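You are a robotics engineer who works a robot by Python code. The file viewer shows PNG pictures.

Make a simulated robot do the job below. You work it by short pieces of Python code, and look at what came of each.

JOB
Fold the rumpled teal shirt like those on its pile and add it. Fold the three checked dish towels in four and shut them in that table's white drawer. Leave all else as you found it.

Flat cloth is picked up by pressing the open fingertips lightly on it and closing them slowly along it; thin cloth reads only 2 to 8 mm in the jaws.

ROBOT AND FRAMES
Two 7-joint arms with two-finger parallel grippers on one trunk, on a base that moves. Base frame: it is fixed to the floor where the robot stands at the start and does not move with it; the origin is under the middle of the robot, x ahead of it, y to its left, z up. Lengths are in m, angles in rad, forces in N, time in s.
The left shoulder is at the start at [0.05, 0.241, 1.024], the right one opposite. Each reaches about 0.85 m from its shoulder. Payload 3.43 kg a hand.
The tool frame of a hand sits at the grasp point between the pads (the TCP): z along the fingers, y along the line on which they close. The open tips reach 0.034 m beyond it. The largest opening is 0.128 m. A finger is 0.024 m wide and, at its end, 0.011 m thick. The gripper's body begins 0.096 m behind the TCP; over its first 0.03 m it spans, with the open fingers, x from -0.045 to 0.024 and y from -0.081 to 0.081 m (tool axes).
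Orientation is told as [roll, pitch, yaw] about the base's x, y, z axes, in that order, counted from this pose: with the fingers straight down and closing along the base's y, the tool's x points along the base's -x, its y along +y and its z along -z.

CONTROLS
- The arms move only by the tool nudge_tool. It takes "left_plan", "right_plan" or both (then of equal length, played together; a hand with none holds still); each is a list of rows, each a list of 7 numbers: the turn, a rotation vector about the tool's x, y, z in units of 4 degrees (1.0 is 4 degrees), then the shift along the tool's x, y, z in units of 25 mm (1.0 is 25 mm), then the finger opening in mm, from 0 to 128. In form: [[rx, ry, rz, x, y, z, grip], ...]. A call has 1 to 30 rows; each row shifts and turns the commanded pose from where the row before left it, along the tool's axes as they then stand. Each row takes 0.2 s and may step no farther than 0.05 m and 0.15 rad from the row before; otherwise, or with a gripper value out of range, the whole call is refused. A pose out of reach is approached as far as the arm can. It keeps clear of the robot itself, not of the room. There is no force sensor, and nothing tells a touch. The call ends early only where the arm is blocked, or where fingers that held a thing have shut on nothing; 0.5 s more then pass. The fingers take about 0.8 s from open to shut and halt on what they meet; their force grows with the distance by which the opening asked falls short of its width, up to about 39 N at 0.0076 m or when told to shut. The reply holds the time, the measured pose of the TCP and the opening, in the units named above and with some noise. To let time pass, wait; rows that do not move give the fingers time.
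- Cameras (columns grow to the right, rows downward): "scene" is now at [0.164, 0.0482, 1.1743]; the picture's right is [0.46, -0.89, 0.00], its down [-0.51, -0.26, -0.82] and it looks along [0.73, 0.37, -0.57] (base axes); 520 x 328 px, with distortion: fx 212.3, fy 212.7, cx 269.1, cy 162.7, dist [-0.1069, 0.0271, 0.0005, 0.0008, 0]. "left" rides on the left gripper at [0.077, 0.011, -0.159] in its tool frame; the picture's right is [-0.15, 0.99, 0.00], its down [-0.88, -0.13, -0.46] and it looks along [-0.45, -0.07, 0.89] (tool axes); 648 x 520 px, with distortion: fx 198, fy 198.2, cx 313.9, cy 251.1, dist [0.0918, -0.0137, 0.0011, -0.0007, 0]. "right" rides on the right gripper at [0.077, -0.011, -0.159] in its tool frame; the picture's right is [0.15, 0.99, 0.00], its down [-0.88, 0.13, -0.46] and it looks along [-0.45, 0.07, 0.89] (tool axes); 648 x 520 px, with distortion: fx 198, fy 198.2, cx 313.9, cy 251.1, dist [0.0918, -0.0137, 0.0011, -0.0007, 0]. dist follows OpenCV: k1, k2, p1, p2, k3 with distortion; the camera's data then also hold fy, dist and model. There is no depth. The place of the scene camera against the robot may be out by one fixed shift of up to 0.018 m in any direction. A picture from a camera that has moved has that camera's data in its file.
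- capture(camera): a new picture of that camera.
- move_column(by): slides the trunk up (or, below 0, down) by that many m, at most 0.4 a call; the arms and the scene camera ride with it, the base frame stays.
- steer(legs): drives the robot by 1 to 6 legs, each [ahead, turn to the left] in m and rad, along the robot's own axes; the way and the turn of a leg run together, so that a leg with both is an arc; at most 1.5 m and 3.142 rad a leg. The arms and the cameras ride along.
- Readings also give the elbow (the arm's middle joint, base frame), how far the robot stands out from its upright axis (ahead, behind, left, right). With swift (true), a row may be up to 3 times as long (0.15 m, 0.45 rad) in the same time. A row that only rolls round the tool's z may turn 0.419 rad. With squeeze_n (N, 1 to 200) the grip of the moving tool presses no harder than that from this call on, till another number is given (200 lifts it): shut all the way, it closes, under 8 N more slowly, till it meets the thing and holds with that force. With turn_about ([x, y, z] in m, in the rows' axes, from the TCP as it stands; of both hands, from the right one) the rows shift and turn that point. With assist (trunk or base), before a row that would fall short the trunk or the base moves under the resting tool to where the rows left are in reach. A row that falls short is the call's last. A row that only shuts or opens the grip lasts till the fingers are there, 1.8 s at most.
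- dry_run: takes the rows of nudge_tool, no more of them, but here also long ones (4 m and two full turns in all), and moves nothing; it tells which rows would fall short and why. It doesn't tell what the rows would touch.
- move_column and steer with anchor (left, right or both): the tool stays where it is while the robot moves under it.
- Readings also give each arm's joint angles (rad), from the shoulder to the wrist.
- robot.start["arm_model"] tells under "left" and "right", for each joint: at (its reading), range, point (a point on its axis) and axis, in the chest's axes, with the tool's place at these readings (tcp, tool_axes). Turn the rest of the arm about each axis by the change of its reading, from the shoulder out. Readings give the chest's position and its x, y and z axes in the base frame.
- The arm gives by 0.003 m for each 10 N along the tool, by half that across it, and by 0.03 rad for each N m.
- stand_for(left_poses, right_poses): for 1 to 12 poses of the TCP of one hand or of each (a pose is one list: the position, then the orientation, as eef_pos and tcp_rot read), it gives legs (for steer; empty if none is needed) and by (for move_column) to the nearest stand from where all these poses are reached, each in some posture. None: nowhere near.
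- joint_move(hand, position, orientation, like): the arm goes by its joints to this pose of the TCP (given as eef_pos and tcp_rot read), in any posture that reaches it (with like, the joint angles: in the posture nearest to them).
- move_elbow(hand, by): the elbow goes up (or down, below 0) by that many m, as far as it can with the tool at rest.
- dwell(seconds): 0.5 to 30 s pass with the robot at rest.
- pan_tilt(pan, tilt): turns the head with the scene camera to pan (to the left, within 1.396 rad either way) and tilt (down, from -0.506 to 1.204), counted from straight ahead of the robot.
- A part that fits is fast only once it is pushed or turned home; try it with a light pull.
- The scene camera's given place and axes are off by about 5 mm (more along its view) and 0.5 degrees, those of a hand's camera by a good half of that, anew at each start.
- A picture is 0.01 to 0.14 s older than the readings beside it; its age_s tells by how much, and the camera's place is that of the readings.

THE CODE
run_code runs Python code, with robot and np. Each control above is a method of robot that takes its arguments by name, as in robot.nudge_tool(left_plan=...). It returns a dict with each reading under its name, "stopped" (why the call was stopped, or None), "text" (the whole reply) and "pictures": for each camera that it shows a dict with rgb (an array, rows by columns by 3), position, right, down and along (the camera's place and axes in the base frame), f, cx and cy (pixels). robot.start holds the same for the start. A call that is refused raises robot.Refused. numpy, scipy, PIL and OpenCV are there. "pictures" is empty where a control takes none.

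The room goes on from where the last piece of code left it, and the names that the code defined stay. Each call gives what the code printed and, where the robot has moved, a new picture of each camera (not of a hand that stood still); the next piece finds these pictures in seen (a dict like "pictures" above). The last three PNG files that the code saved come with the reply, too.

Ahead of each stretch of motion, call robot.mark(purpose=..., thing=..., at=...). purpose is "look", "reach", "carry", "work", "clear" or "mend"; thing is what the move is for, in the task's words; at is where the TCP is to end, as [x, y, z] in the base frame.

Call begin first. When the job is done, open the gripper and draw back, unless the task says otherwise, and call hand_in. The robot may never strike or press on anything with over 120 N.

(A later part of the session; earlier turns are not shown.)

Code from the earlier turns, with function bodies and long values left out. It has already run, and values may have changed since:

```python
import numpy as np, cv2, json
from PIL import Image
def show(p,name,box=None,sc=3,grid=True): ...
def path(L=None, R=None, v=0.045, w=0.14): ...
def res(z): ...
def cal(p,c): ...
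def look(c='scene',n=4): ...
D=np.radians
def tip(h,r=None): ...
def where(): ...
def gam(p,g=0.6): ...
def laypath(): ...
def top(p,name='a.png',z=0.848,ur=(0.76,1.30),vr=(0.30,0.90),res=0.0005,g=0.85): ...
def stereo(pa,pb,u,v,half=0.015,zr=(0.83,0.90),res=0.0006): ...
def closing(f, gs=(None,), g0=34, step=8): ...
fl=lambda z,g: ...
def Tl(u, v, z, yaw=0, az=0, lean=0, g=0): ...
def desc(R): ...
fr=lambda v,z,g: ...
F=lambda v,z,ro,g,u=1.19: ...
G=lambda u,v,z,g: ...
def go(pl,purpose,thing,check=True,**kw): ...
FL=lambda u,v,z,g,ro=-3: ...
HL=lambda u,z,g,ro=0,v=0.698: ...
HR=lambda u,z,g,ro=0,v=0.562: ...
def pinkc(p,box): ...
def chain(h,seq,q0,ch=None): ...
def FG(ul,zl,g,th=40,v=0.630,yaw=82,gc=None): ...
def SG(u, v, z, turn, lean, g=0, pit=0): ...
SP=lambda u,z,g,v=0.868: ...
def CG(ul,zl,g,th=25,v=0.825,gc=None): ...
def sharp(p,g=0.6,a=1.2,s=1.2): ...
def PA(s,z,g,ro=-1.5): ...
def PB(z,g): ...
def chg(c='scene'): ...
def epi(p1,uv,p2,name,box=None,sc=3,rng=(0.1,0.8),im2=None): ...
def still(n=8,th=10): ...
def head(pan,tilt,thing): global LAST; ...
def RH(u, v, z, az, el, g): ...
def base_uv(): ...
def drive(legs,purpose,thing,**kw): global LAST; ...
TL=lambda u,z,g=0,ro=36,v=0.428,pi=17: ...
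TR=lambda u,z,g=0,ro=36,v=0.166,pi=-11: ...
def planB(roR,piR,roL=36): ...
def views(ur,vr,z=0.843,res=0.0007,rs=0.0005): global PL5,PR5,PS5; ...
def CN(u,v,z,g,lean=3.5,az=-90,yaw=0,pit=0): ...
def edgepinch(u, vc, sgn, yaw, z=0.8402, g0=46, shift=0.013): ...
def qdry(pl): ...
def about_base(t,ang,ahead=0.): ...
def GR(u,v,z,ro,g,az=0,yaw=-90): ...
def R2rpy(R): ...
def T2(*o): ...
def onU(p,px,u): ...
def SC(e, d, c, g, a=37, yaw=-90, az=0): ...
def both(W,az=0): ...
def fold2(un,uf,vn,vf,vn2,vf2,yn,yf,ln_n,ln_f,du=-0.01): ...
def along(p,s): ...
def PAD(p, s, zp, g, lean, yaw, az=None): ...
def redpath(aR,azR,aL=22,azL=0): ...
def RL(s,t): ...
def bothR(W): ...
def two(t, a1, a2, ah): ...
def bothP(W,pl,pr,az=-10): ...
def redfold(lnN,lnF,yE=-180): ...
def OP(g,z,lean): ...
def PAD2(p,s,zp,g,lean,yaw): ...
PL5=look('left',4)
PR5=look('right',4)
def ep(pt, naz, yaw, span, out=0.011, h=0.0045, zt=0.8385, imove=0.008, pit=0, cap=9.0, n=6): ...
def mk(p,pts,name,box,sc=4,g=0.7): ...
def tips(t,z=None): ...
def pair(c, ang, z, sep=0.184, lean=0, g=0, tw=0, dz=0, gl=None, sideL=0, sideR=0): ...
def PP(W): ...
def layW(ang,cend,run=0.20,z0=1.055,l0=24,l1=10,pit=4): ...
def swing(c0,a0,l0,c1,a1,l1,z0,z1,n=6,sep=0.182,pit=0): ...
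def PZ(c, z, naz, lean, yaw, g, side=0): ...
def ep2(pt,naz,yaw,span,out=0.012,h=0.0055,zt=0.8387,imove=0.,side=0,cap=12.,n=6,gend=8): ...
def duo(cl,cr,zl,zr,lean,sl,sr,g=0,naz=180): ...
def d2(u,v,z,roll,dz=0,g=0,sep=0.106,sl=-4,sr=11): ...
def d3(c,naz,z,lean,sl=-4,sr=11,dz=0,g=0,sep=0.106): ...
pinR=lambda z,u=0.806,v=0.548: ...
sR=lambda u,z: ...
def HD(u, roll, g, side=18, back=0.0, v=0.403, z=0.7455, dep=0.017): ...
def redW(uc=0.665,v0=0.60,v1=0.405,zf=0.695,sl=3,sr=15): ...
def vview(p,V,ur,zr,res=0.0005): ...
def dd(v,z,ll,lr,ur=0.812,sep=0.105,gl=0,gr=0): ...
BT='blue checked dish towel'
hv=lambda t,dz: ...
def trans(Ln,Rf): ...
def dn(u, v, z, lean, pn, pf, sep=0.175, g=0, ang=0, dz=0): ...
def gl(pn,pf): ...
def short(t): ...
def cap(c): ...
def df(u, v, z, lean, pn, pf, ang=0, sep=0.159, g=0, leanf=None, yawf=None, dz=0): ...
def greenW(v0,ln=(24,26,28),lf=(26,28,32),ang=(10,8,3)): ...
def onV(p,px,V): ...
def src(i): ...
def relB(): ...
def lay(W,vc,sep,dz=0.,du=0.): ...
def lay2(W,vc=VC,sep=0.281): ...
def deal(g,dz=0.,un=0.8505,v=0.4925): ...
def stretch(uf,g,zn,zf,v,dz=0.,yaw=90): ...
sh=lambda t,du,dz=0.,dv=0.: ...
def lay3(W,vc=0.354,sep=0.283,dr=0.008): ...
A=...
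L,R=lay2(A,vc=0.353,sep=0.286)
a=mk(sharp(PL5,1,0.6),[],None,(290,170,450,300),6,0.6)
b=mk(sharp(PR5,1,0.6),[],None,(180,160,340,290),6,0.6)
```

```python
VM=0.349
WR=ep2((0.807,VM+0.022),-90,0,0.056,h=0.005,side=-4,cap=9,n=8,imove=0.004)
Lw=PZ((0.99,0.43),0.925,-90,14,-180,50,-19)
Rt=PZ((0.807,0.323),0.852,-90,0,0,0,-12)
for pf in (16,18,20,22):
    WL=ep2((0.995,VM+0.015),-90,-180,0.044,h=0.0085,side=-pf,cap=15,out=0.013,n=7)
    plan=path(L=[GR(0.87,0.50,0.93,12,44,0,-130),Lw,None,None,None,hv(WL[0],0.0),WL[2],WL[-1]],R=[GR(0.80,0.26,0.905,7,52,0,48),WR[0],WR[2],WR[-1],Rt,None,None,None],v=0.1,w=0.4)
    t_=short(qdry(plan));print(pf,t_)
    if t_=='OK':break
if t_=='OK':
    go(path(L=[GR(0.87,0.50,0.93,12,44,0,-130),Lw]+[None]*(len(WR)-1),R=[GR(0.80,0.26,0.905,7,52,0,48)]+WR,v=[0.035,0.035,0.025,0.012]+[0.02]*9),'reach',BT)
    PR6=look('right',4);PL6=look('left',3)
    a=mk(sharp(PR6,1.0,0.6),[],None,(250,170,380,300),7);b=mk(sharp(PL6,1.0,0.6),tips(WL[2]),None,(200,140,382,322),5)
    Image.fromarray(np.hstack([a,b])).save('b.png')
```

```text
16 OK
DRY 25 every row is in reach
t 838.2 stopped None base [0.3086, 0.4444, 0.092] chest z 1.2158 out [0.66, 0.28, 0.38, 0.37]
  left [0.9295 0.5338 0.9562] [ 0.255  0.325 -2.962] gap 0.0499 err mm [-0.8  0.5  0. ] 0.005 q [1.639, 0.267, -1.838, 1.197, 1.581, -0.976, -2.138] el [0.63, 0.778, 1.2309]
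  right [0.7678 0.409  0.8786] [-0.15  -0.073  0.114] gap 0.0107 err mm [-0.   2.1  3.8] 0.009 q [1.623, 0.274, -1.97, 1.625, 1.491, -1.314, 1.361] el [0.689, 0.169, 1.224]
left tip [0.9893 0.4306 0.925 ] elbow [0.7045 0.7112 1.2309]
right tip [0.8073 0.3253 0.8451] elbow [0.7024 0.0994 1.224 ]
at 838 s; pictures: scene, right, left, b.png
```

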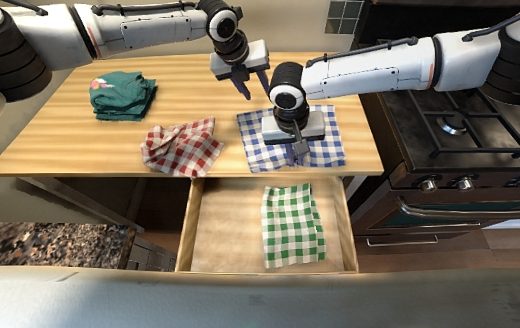

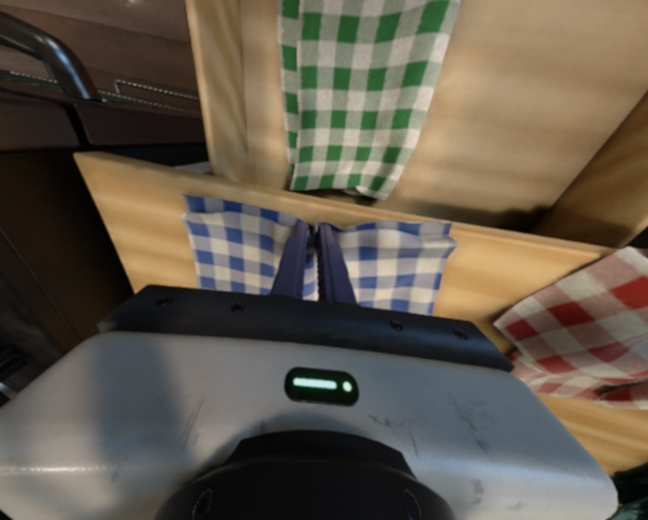

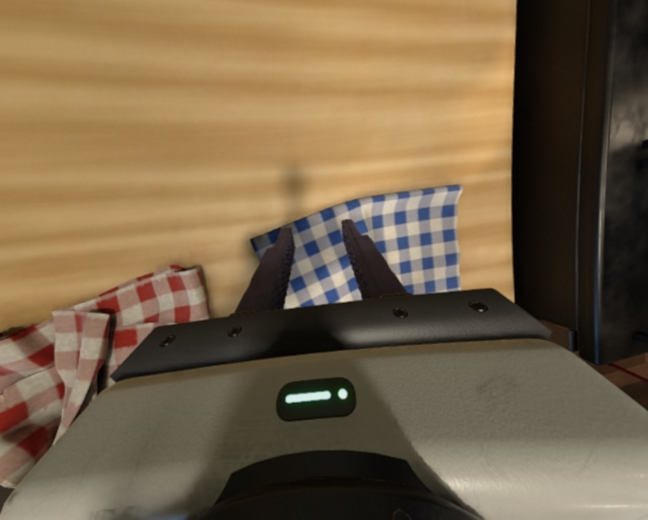

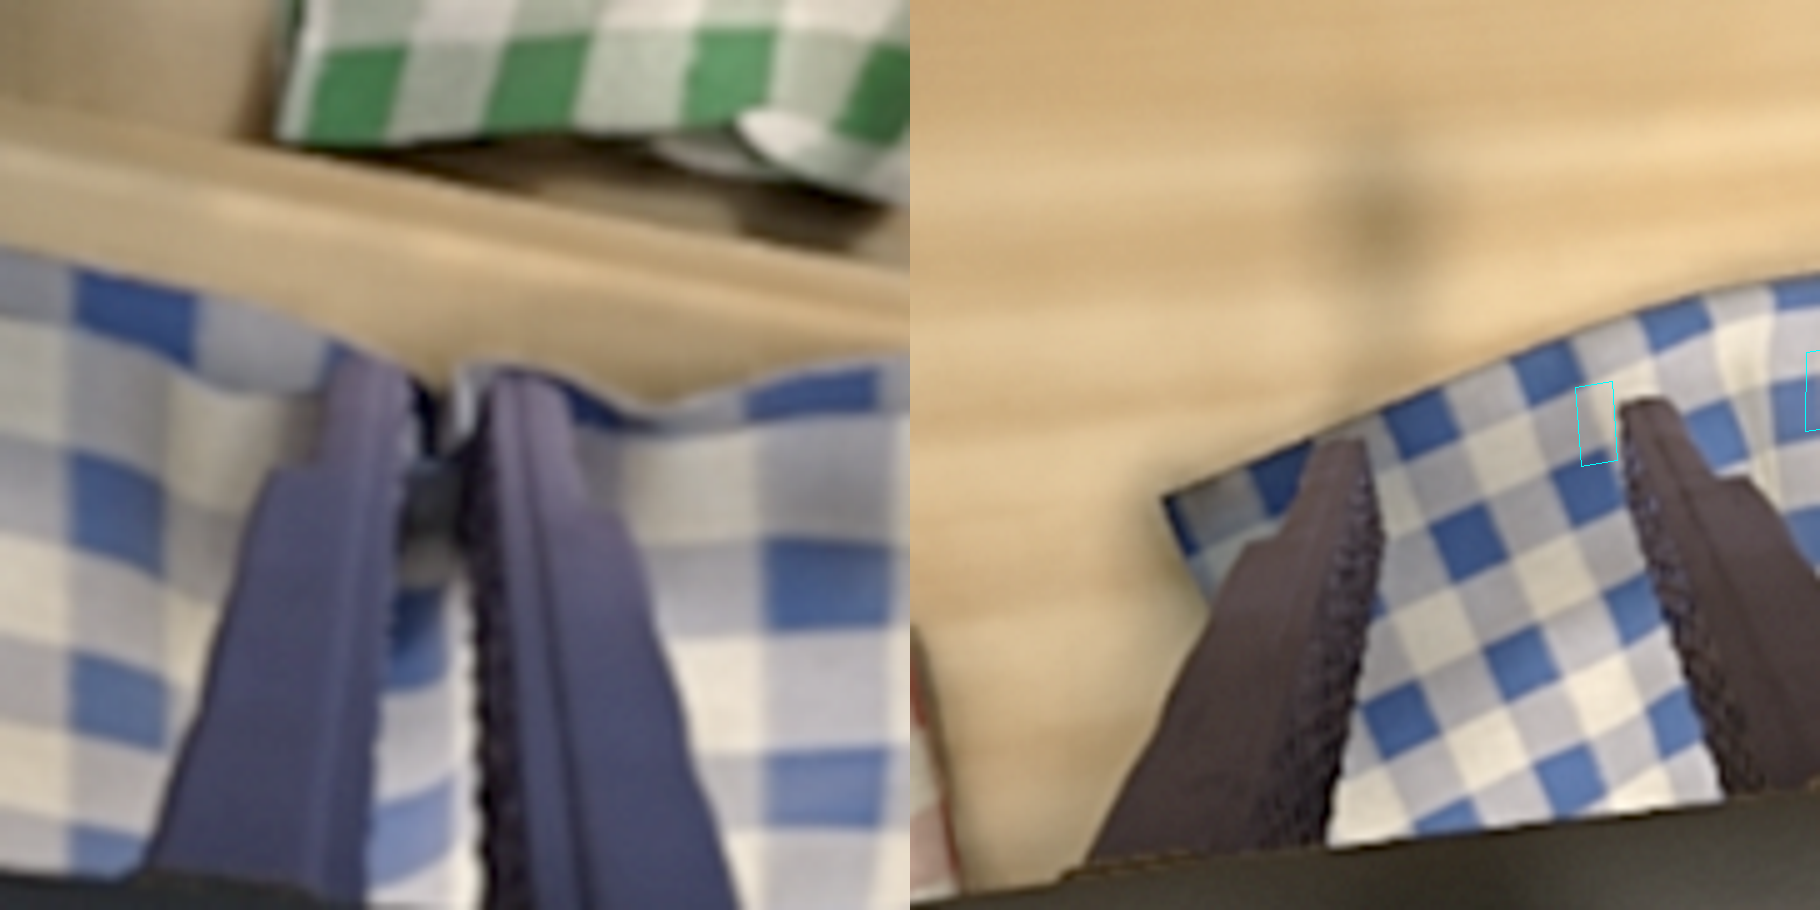

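```python
Rt=PZ((0.807,0.3235),0.853,-90,0,0,0,-10)
go(path(R=[Rt],v=0.01,w=0.1),'reach',BT)
PR6=look('right',4);PL6=look('left',3);PS6=look('scene',4)
mk(sharp(PR6,1.0,0.6),[],'b.png',(270,190,360,280),10,0.55)
Image.fromarray(np.hstack([top(p,None,0.846,(0.76,1.06),(0.16,0.54),0.0005,0.7) for p in (PL6,PS6)])).save('a.png')
```

```text
DRY 2 every row is in reach
t 839.2 stopped None base [0.3086, 0.4443, 0.092] chest z 1.2157 out [0.67, 0.28, 0.38, 0.42]
  left [0.93   0.5337 0.956 ] [ 0.255  0.325 -2.962] gap 0.0499 err mm [-0.3  0.4 -0.2] 0.005 q [1.639, 0.267, -1.838, 1.197, 1.583, -0.976, -2.138] el [0.63, 0.778, 1.2309]
  right [0.7655 0.4015 0.8876] [-0.002 -0.178  0.101] gap 0.0107 err mm [ 0.7 -0.4  1.1] 0.004 q [1.639, 0.435, -1.962, 1.826, 1.351, -1.18, 1.452] el [0.679, 0.121, 1.228]
left tip [0.9898 0.4305 0.9248] elbow [0.7045 0.7112 1.2309]
right tip [0.8078 0.323  0.8541] elbow [0.6877 0.0526 1.228 ]
at 839 s; pictures: scene, right, b.png, a.png
```

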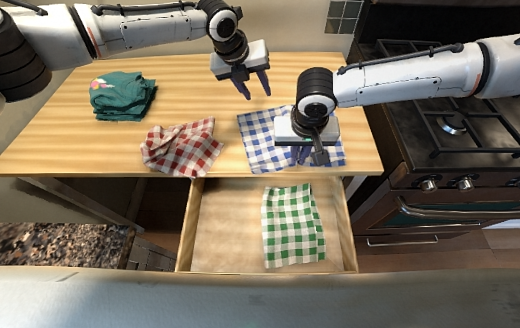

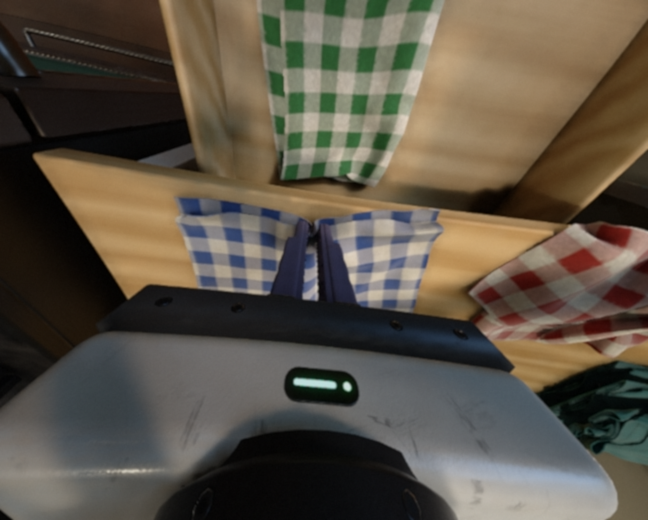

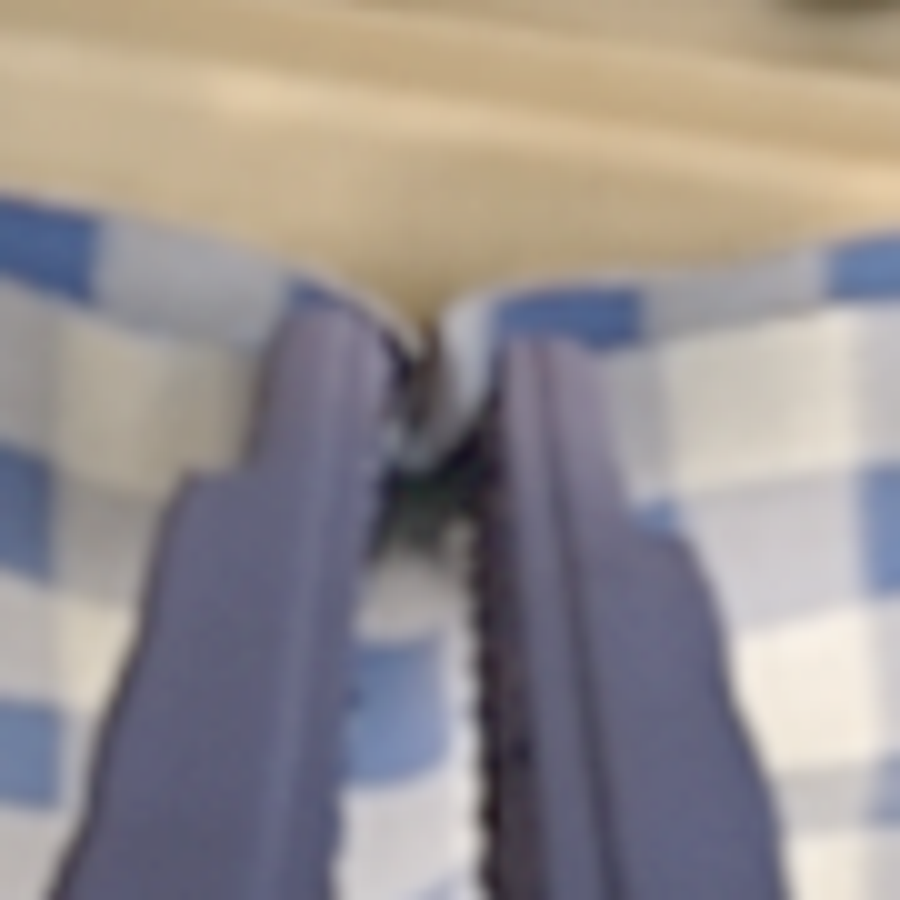

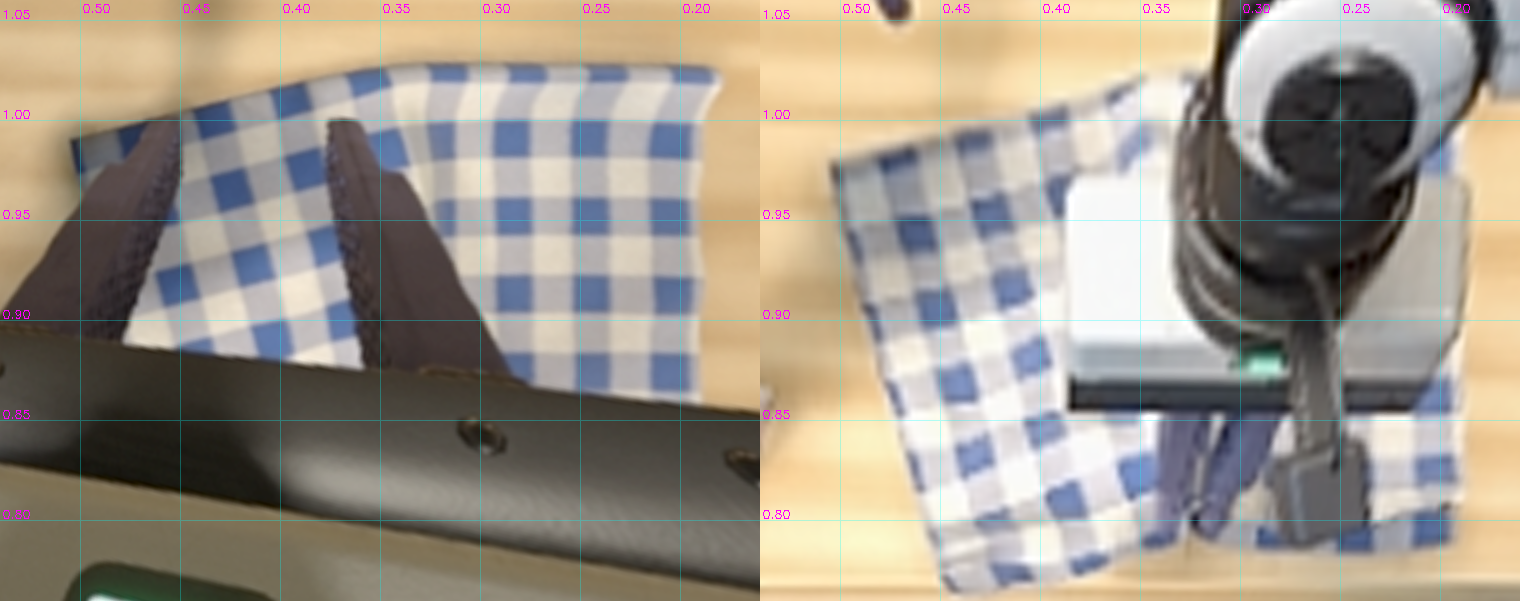

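```python
def two(u,vp,g,zp,zm,pit=4,yaw=0):
    # +v finger's inner face at vp, height zp; -v finger at height zm
    w=max(g,8)/1000+0.011;t=np.degrees(np.arcsin(np.clip((zm-zp)/w,-.3,.3)))
    return PZ((u,vp-max(g,8)/2000),(zp+zm)/2+0.0055*abs(np.sin(D(t)))+0.01*np.sin(D(pit)),-90,t,yaw,g,-pit)
vp=0.3285;un=0.8065
R=[two(un,vp,0,0.8425,0.8435),two(un,vp,17,0.8418,0.8475),two(un,vp,27,0.8418,0.849),two(un,vp,27,0.8418,0.8405),two(un,vp,21,0.8418,0.8403),two(un,vp,15,0.8418,0.8403),two(un,vp,0,0.8418,0.8405),two(un,vp,0,0.8418,0.8405)]
go(path(R=R,v=0.012,w=0.12),'mend',BT)
go(path(R=[Rt],v=0.01,w=0.1),'mend',BT)
PR6=look('right',4);PL6=look('left',3);PS6=look('scene',4)
mk(sharp(PR6,1.0,0.6),[],'b.png',(270,190,360,280),10,0.55)
Image.fromarray(np.hstack([top(p,None,0.846,(0.76,1.06),(0.16,0.54),0.0005,0.7) for p in (PL6,PS6)])).save('a.png')
```

```text
DRY 10 every row is in reach
t 841.9 stopped None base [0.3086, 0.4444, 0.092] chest z 1.2155 out [0.67, 0.28, 0.38, 0.43]
  left [0.9297 0.5337 0.9561] [ 0.255  0.325 -2.962] gap 0.0499 err mm [-0.6  0.4 -0.1] 0.005 q [1.639, 0.267, -1.838, 1.197, 1.583, -0.977, -2.138] el [0.63, 0.778, 1.2309]
  right [0.7681 0.4008 0.8775] [ 0.068 -0.072  0.096] gap 0.0052 err mm [ 0.2 -0.   1.4] 0.003 q [1.592, 0.468, -1.927, 1.733, 1.48, -1.14, 1.288] el [0.677, 0.111, 1.214]
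left tip [0.9895 0.4305 0.9249] elbow [0.7045 0.7112 1.2309]
right tip [0.8067 0.3244 0.8437] elbow [0.6847 0.0429 1.214 ]
DRY 2 every row is in reach
t 842.7 stopped None base [0.3086, 0.4444, 0.092] chest z 1.217 out [0.67, 0.28, 0.38, 0.42]
  left [0.9299 0.5337 0.9559] [ 0.255  0.325 -2.962] gap 0.0499 err mm [-0.4  0.4 -0.3] 0.005 q [1.637, 0.267, -1.84, 1.196, 1.581, -0.974, -2.138] el [0.63, 0.778, 1.232]
  right [0.7649 0.4016 0.8868] [ 0.002 -0.176  0.101] gap 0.0052 err mm [ 0.1 -0.3  0.3] 0.003 q [1.644, 0.431, -1.974, 1.824, 1.354, -1.166, 1.452] el [0.679, 0.121, 1.23]
left tip [0.9897 0.4305 0.9247] elbow [0.7045 0.7112 1.232 ]
right tip [0.8071 0.3233 0.8533] elbow [0.6877 0.0526 1.23  ]
at 843 s; pictures: scene, right, b.png, a.png
```

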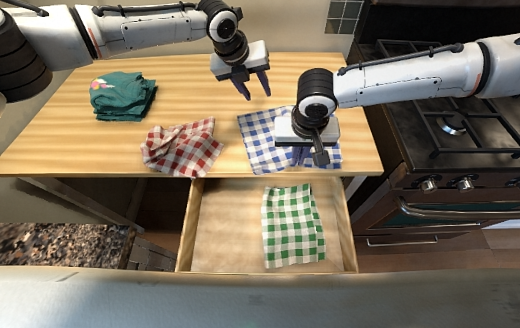

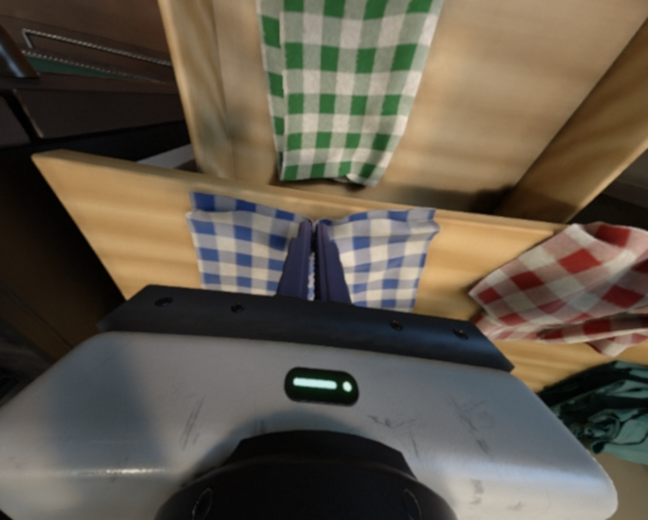

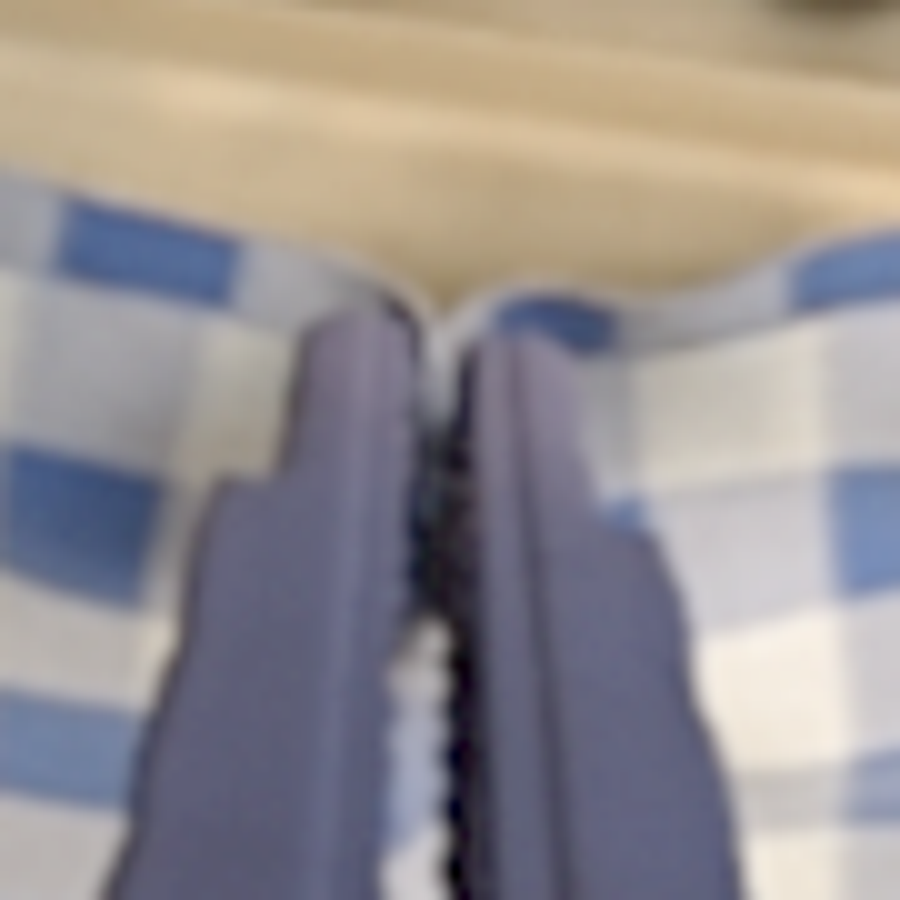

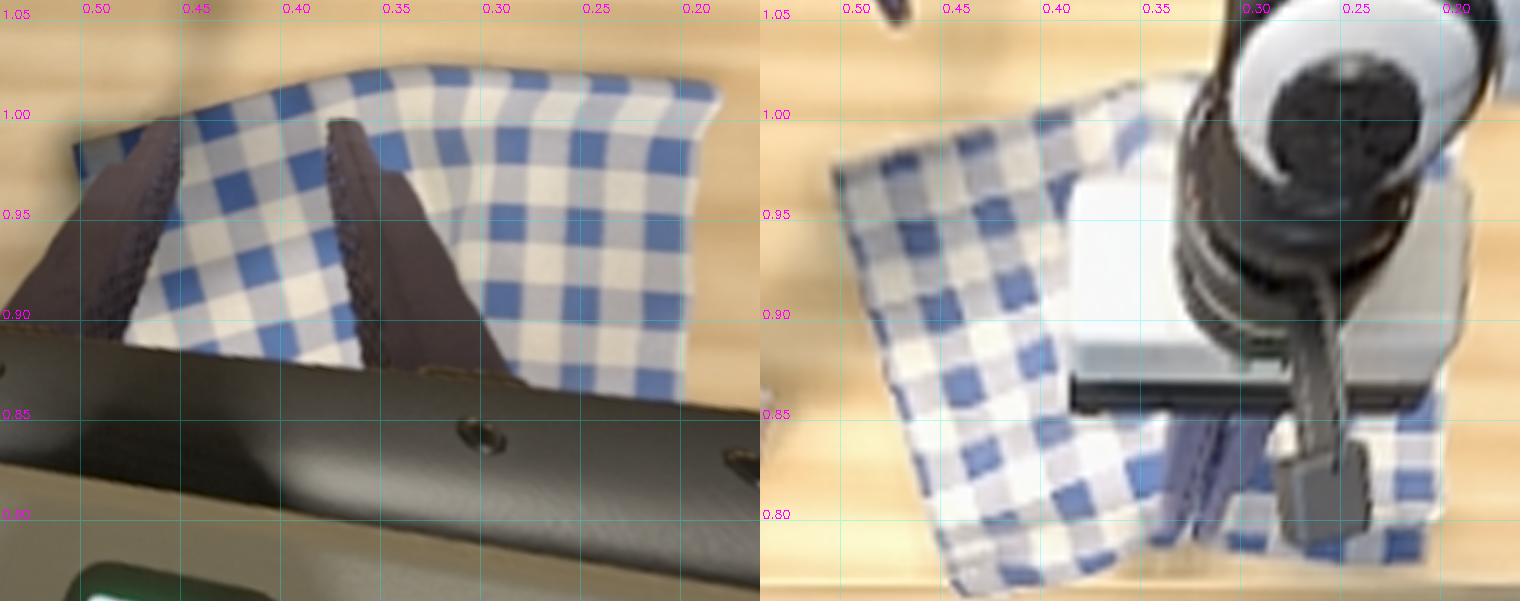

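```python
for pf in (14,16,18,20):
    WL=ep2((0.994,0.3555),-85,-175,0.046,h=0.007,side=-pf,cap=13,out=0.013,n=7,imove=0.008)
    plan=path(L=[hv(WL[0],0.0)]+WL[1:],v=[0.03,0.025,0.012]+[0.02]*(len(WL)-3))
    t_=short(qdry(plan));print(pf,t_)
    if t_=='OK':break
if t_=='OK':
    go(plan,'reach',BT)
    tl=tip('left');tr=tip('right');S_=np.hypot(*(tl-tr)[:2]);ang=np.degrees(np.arctan2(tl[1]-tr[1],tl[0]-tr[0]));print(S_,ang)
    go(path(**PP([df(0.807,0.325,0.866,3,10,pf,ang,sep=S_,leanf=12)]),v=0.01),'carry',BT)
    PL6=look('left',3);PR6=look('right',3)
    a=mk(sharp(PL6,1,0.6),[],None,(240,150,400,300),6);b=mk(sharp(PR6,1,0.6),[],None,(230,160,390,310),6)
    Image.fromarray(np.hstack([a,b])).save('b.png')
```

```text
14 [('left hand', '5, 6, 7', "the arm would meet the robot's body", '0.01 m')]
16 OK
DRY 15 every row is in reach
t 845.8 stopped None base [0.3086, 0.4444, 0.092] chest z 1.2152 out [0.68, 0.28, 0.3, 0.42]
  left [0.9491 0.4264 0.8797] [ 0.232  0.278 -2.89 ] gap 0.0058 err mm [-0.2  1.5  3.7] 0.007 q [1.44, -0.208, -1.855, 0.572, 1.625, -0.974, -2.201] el [0.636, 0.632, 1.17]
  right [0.7645 0.4013 0.8876] [ 0.002 -0.176  0.101] gap 0.0052 err mm [-0.3 -0.6  1.1] 0.003 q [1.648, 0.435, -1.97, 1.827, 1.36, -1.168, 1.449] el [0.679, 0.12, 1.23]
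left tip [0.9971 0.3232 0.8479] elbow [0.6959 0.5653 1.17  ]
right tip [0.8067 0.323  0.8541] elbow [0.6876 0.0516 1.23  ]
0.19038767998393896 0.03458784935870871
DRY 3 every row is in reach
t 847.0 stopped None base [0.3086, 0.4443, 0.092] chest z 1.2151 out [0.68, 0.28, 0.3, 0.4]
  left [0.9491 0.4288 0.8979] [ 0.216  0.278 -2.984] gap 0.0032 err mm [-0.8 -0.1 -0.1] 0.006 q [1.471, -0.182, -1.822, 0.606, 1.639, -1.014, -2.3] el [0.639, 0.64, 1.18]
  right [0.7641 0.4046 0.9004] [-0.054 -0.175  0.11 ] gap 0.0052 err mm [-0.4 -0.5  1. ] 0.001 q [1.676, 0.387, -1.96, 1.813, 1.391, -1.237, 1.461] el [0.682, 0.134, 1.239]
left tip [0.9967 0.3252 0.866 ] elbow [0.6997 0.573  1.18  ]
right tip [0.8066 0.3245 0.867 ] elbow [0.692  0.0652 1.239 ]
at 847 s; pictures: scene, right, left, b.png
```

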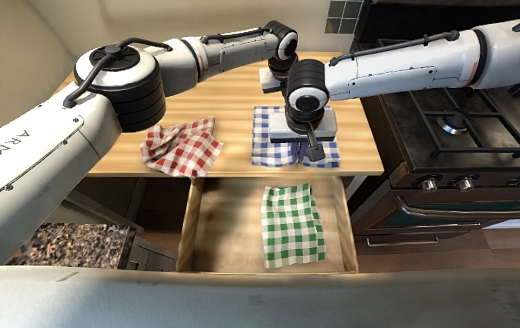

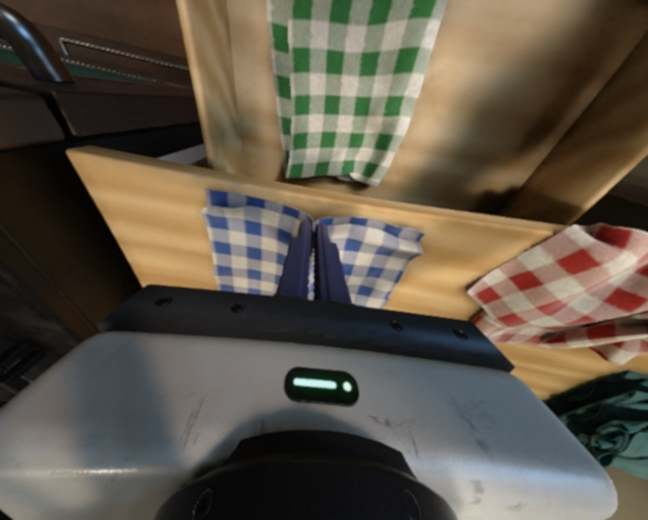

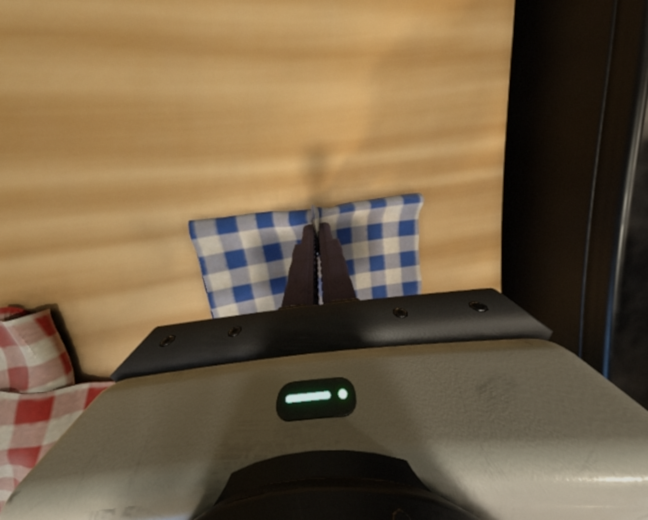

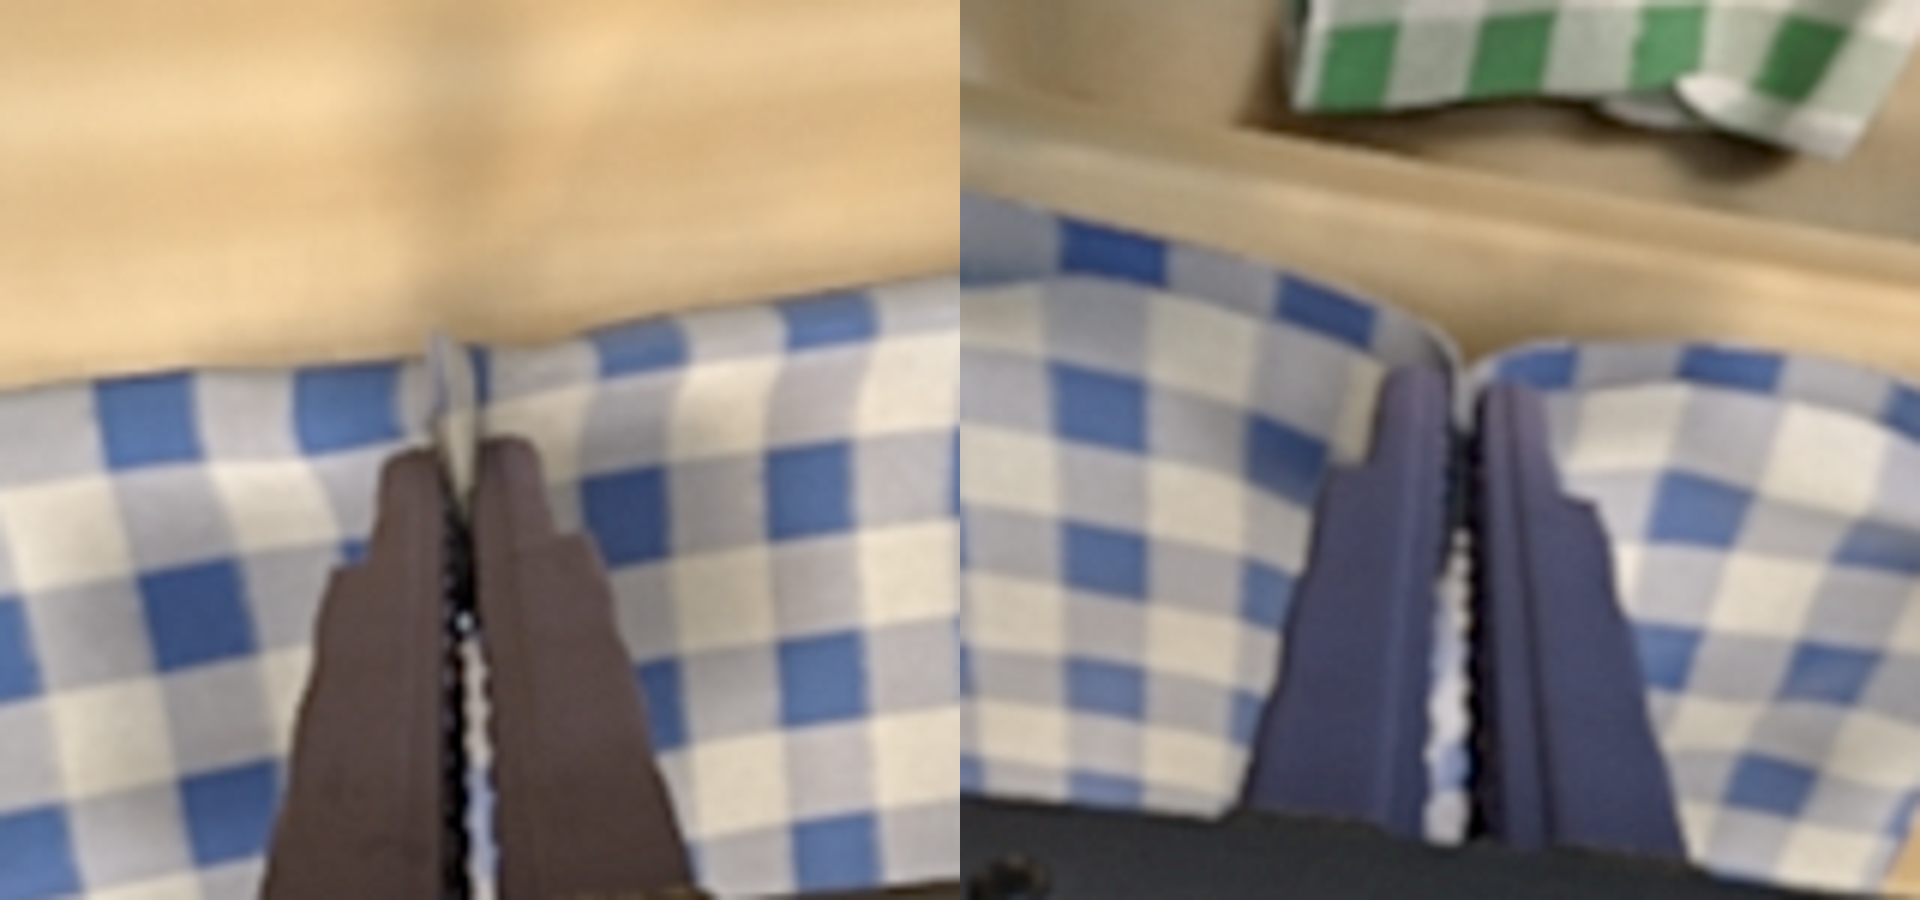

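```python
S_=0.190
WB0=[df(0.803,0.326,0.92,6,10,16,0,sep=S_,leanf=13),df(0.785,0.32,1.0,10,9,15,2,sep=S_,leanf=16)]
WB1=[df(0.66,0.305,0.995,16,6,13,6,sep=S_,leanf=20),df(0.562,0.285,0.975,20,1,8,8,sep=S_,leanf=24),df(0.562,0.268,0.90,24,1,8,6,sep=S_,leanf=26),df(0.562,0.258,0.872,24,1,8,5,sep=S_,leanf=26)]
WB2=[df(0.562,0.272,0.848,25,1,8,4,sep=S_,leanf=27),df(0.563,0.305,0.818,26,1,9,4,sep=S_,leanf=28),df(0.563,0.355,0.772,27,1,10,3,sep=S_,leanf=31),df(0.563,0.39,0.746,27,1,10,2,sep=S_,leanf=33)]
print(short(qdry(path(**PP(WB0),v=0.05))))
for back in (0,-0.06,-0.08,-0.10):
    print(back,short(qdry(path(**PP(WB0[:1]+[[about_base(x,0,back) for x in w] for w in WB1+WB2]),v=0.2,w=0.4))))
```

```text
OK
0 [('right hand', '3, 4, 5, 6, 7, 8, 9', "the arm would meet the robot's body", '0.057 m')]
-0.06 OK
-0.08 OK
-0.1 OK
at 847 s; pictures: scene
```

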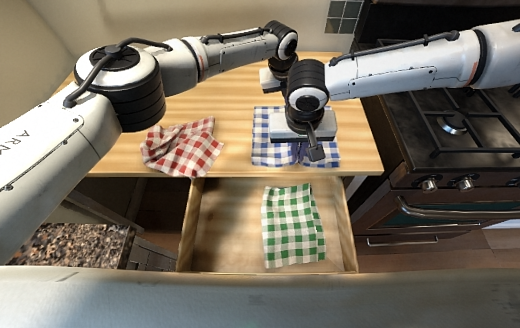

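```python
go(path(**PP(WB0),v=[0.02,0.028]),'carry',BT)
PL6=look('left',3);PR6=look('right',3);PS6=look('scene',3)
a=mk(sharp(PL6,1,0.6),[],None,(260,150,380,290),7,0.6);b=mk(sharp(PR6,1,0.6),[],None,(255,150,375,290),7,0.6)
Image.fromarray(np.hstack([a,b])).save('b.png');show(sharp(PS6,0.8,0.6),'s.png',(240,60,370,190),7)
```

```text
DRY 6 every row is in reach
t 848.7 stopped None base [0.3085, 0.4443, 0.092] chest z 1.2148 out [0.66, 0.28, 0.29, 0.39]
  left [0.927  0.4303 1.0318] [ 0.286  0.255 -2.939] gap 0.0032 err mm [-0.5  0.2  0.2] 0.007 q [1.724, -0.009, -1.737, 0.937, 1.724, -1.154, -2.129] el [0.641, 0.693, 1.259]
  right [0.743  0.4013 1.0336] [-0.18  -0.155  0.164] gap 0.0052 err mm [-0.1 -0.5  0.5] 0.003 q [1.929, 0.36, -1.81, 1.855, 1.679, -1.525, 1.398] el [0.668, 0.143, 1.314]
left tip [0.9745 0.3269 1.0002] elbow [0.707  0.6255 1.259 ]
right tip [0.7849 0.3194 1.0006] elbow [0.6789 0.0756 1.314 ]
at 851 s; pictures: scene, right, left, b.png, s.png
```

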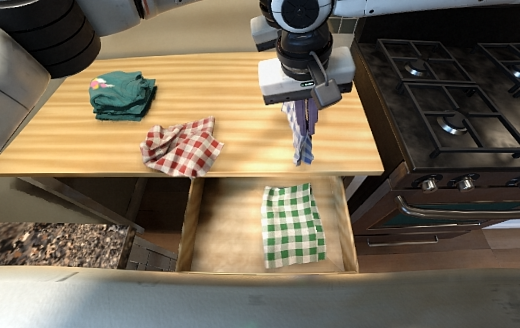

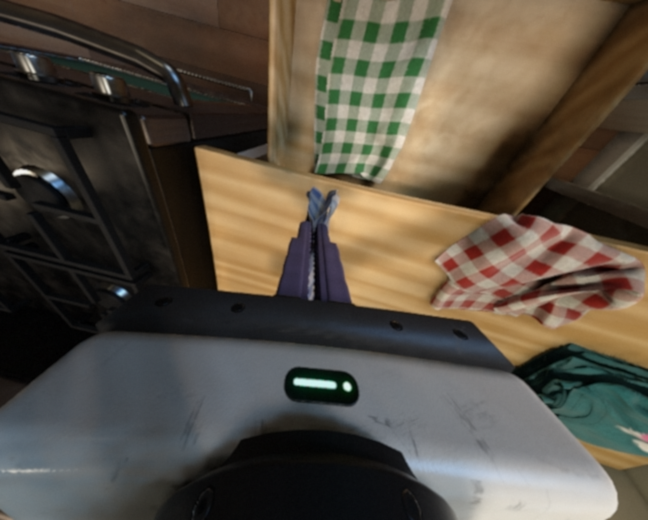

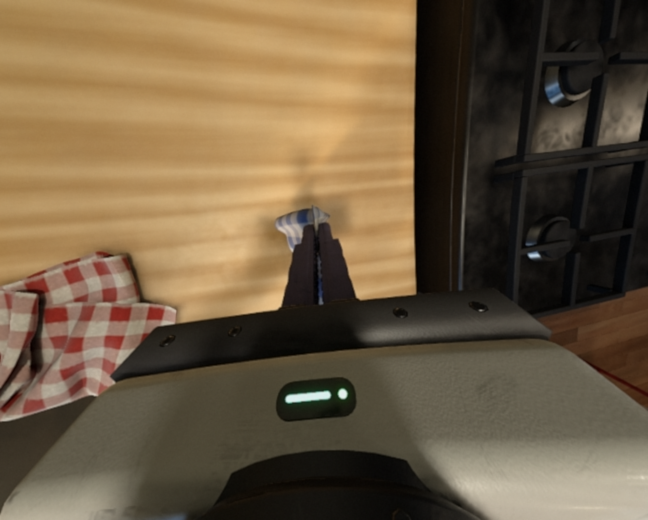

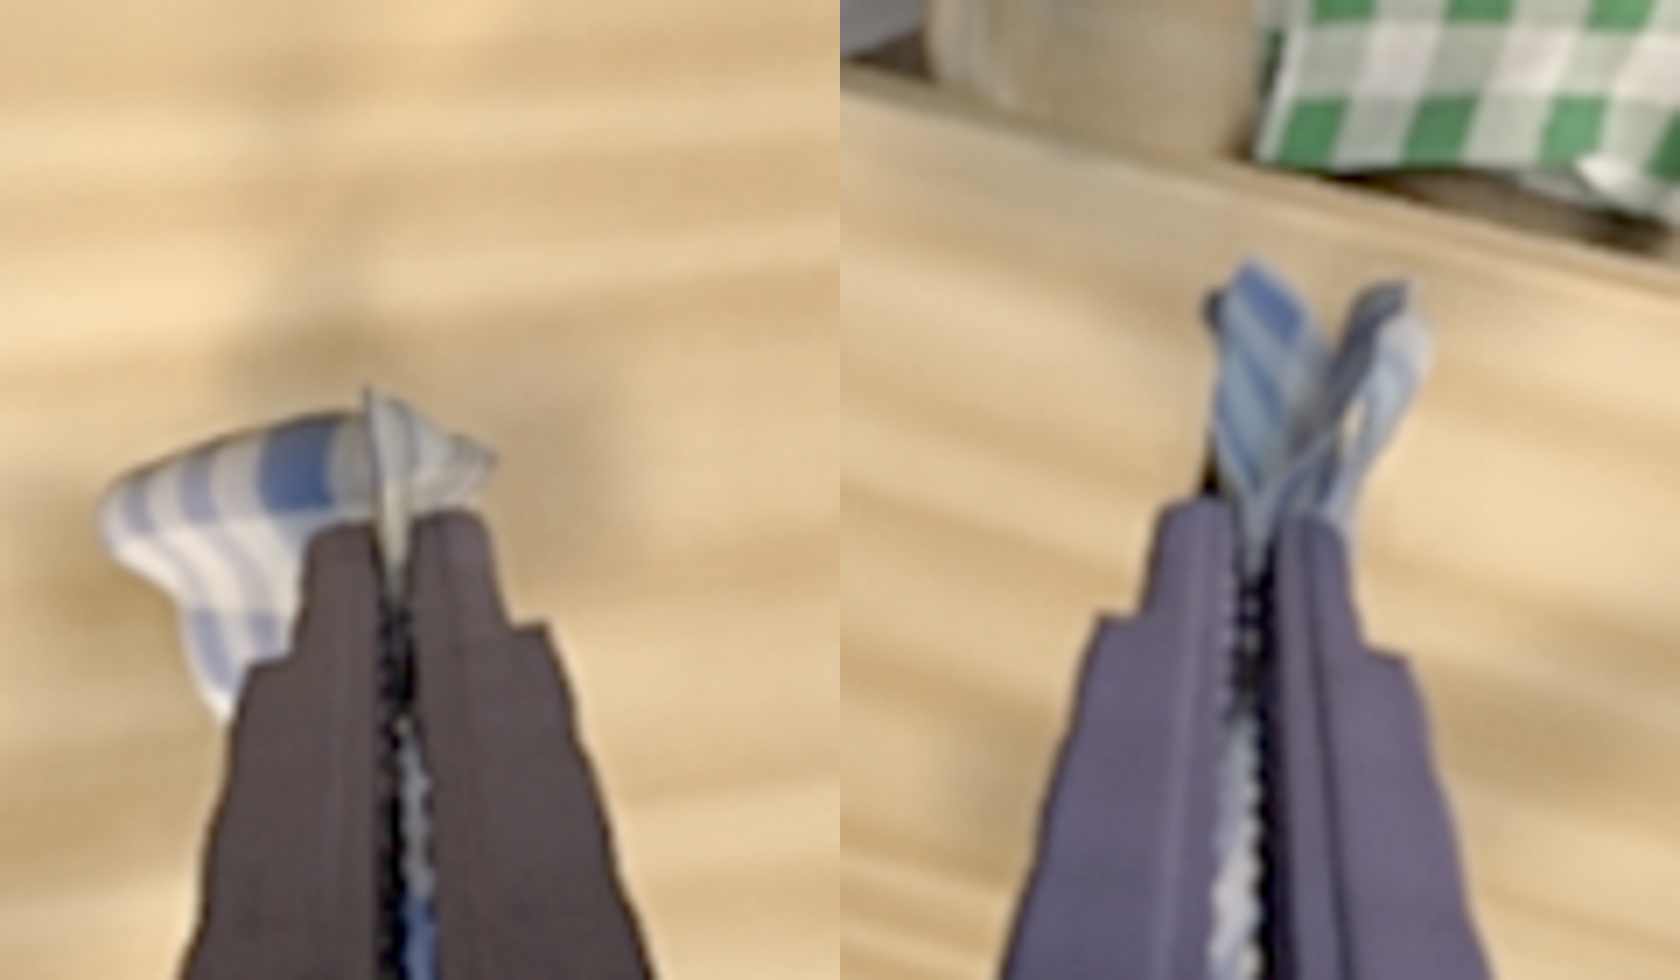

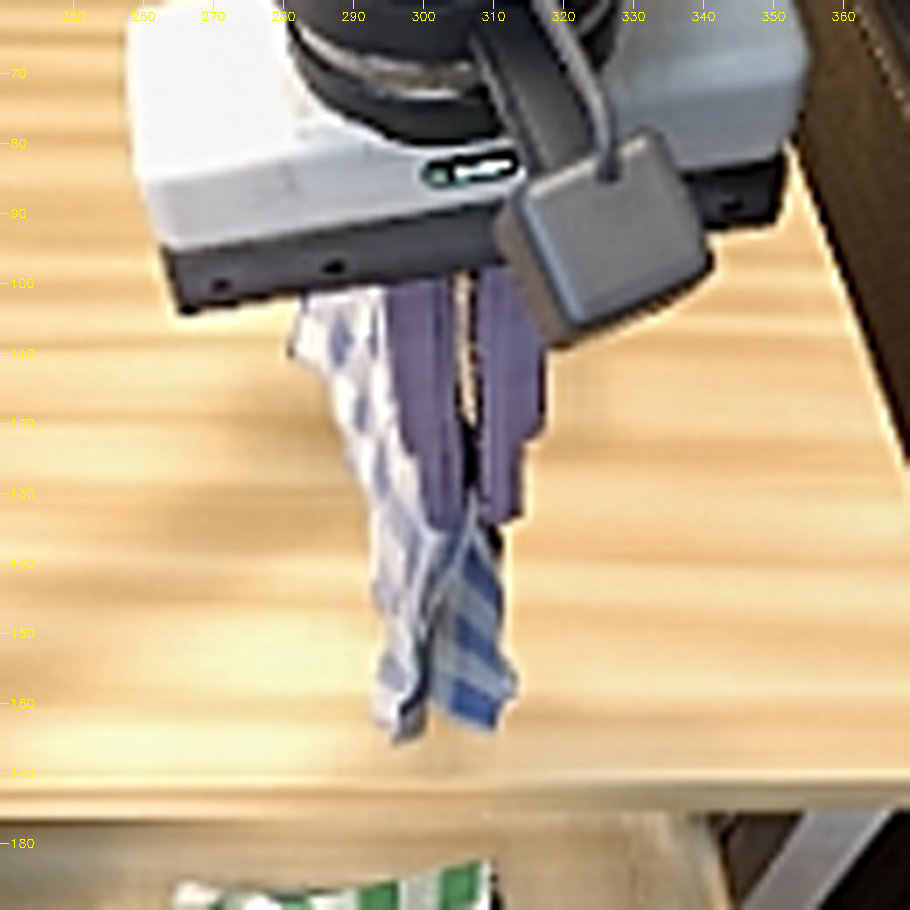

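```python
drive([[-0.062,0]],'carry',BT)
WB1=[df(0.64,0.30,0.995,16,6,13,6,sep=S_,leanf=20),df(0.56,0.28,0.975,20,1,8,8,sep=S_,leanf=24),df(0.562,0.256,0.905,24,1,8,6,sep=S_,leanf=26),df(0.562,0.246,0.876,24,1,8,5,sep=S_,leanf=26)]
go(path(**PP(WB1),v=[0.03,0.03,0.026,0.018]),'carry',BT)
PL6=look('left',2);PR6=look('right',2);PS6=look('scene',3)
a=mk(sharp(PL6,1,0.6),[],None,(240,160,400,310),6,0.6);b=mk(sharp(PR6,1,0.6),[],None,(240,160,400,310),6,0.6)
Image.fromarray(np.hstack([a,b])).save('b.png');show(sharp(PS6,0.7,0.6),'s.png',(240,140,380,270),7)
```

```text
None [ 0.2886  0.4061 -0.001 ]
left tip [0.9123 0.3263 1.0004] elbow [0.6456 0.6247 1.259 ]
right tip [0.723  0.319  1.0007] elbow [0.6175 0.0747 1.314 ]
DRY 11 every row is in reach
t 855.8 stopped None base [0.2463, 0.4329, 0.099] chest z 1.2178 out [0.52, 0.28, 0.31, 0.37]
  left [0.7146 0.3499 0.9065] [ 0.457  0.129 -2.892] gap 0.0032 err mm [0.7 0.  0.2] 0.004 q [1.562, 0.091, -1.883, 1.536, 1.395, -0.808, -1.477] el [0.581, 0.718, 1.209]
  right [0.5328 0.3149 0.9078] [-0.417 -0.012  0.201] gap 0.0049 err mm [1.3 0.5 0.7] 0.008 q [1.758, 0.253, -2.091, 2.251, 1.525, -1.494, 1.857] el [0.625, 0.168, 1.265]
left tip [0.7521 0.2626 0.8762] elbow [0.6498 0.6564 1.209 ]
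right tip [0.5633 0.2465 0.8767] elbow [0.6386 0.1048 1.265 ]
at 857 s; pictures: scene, right, left, b.png, s.png
```

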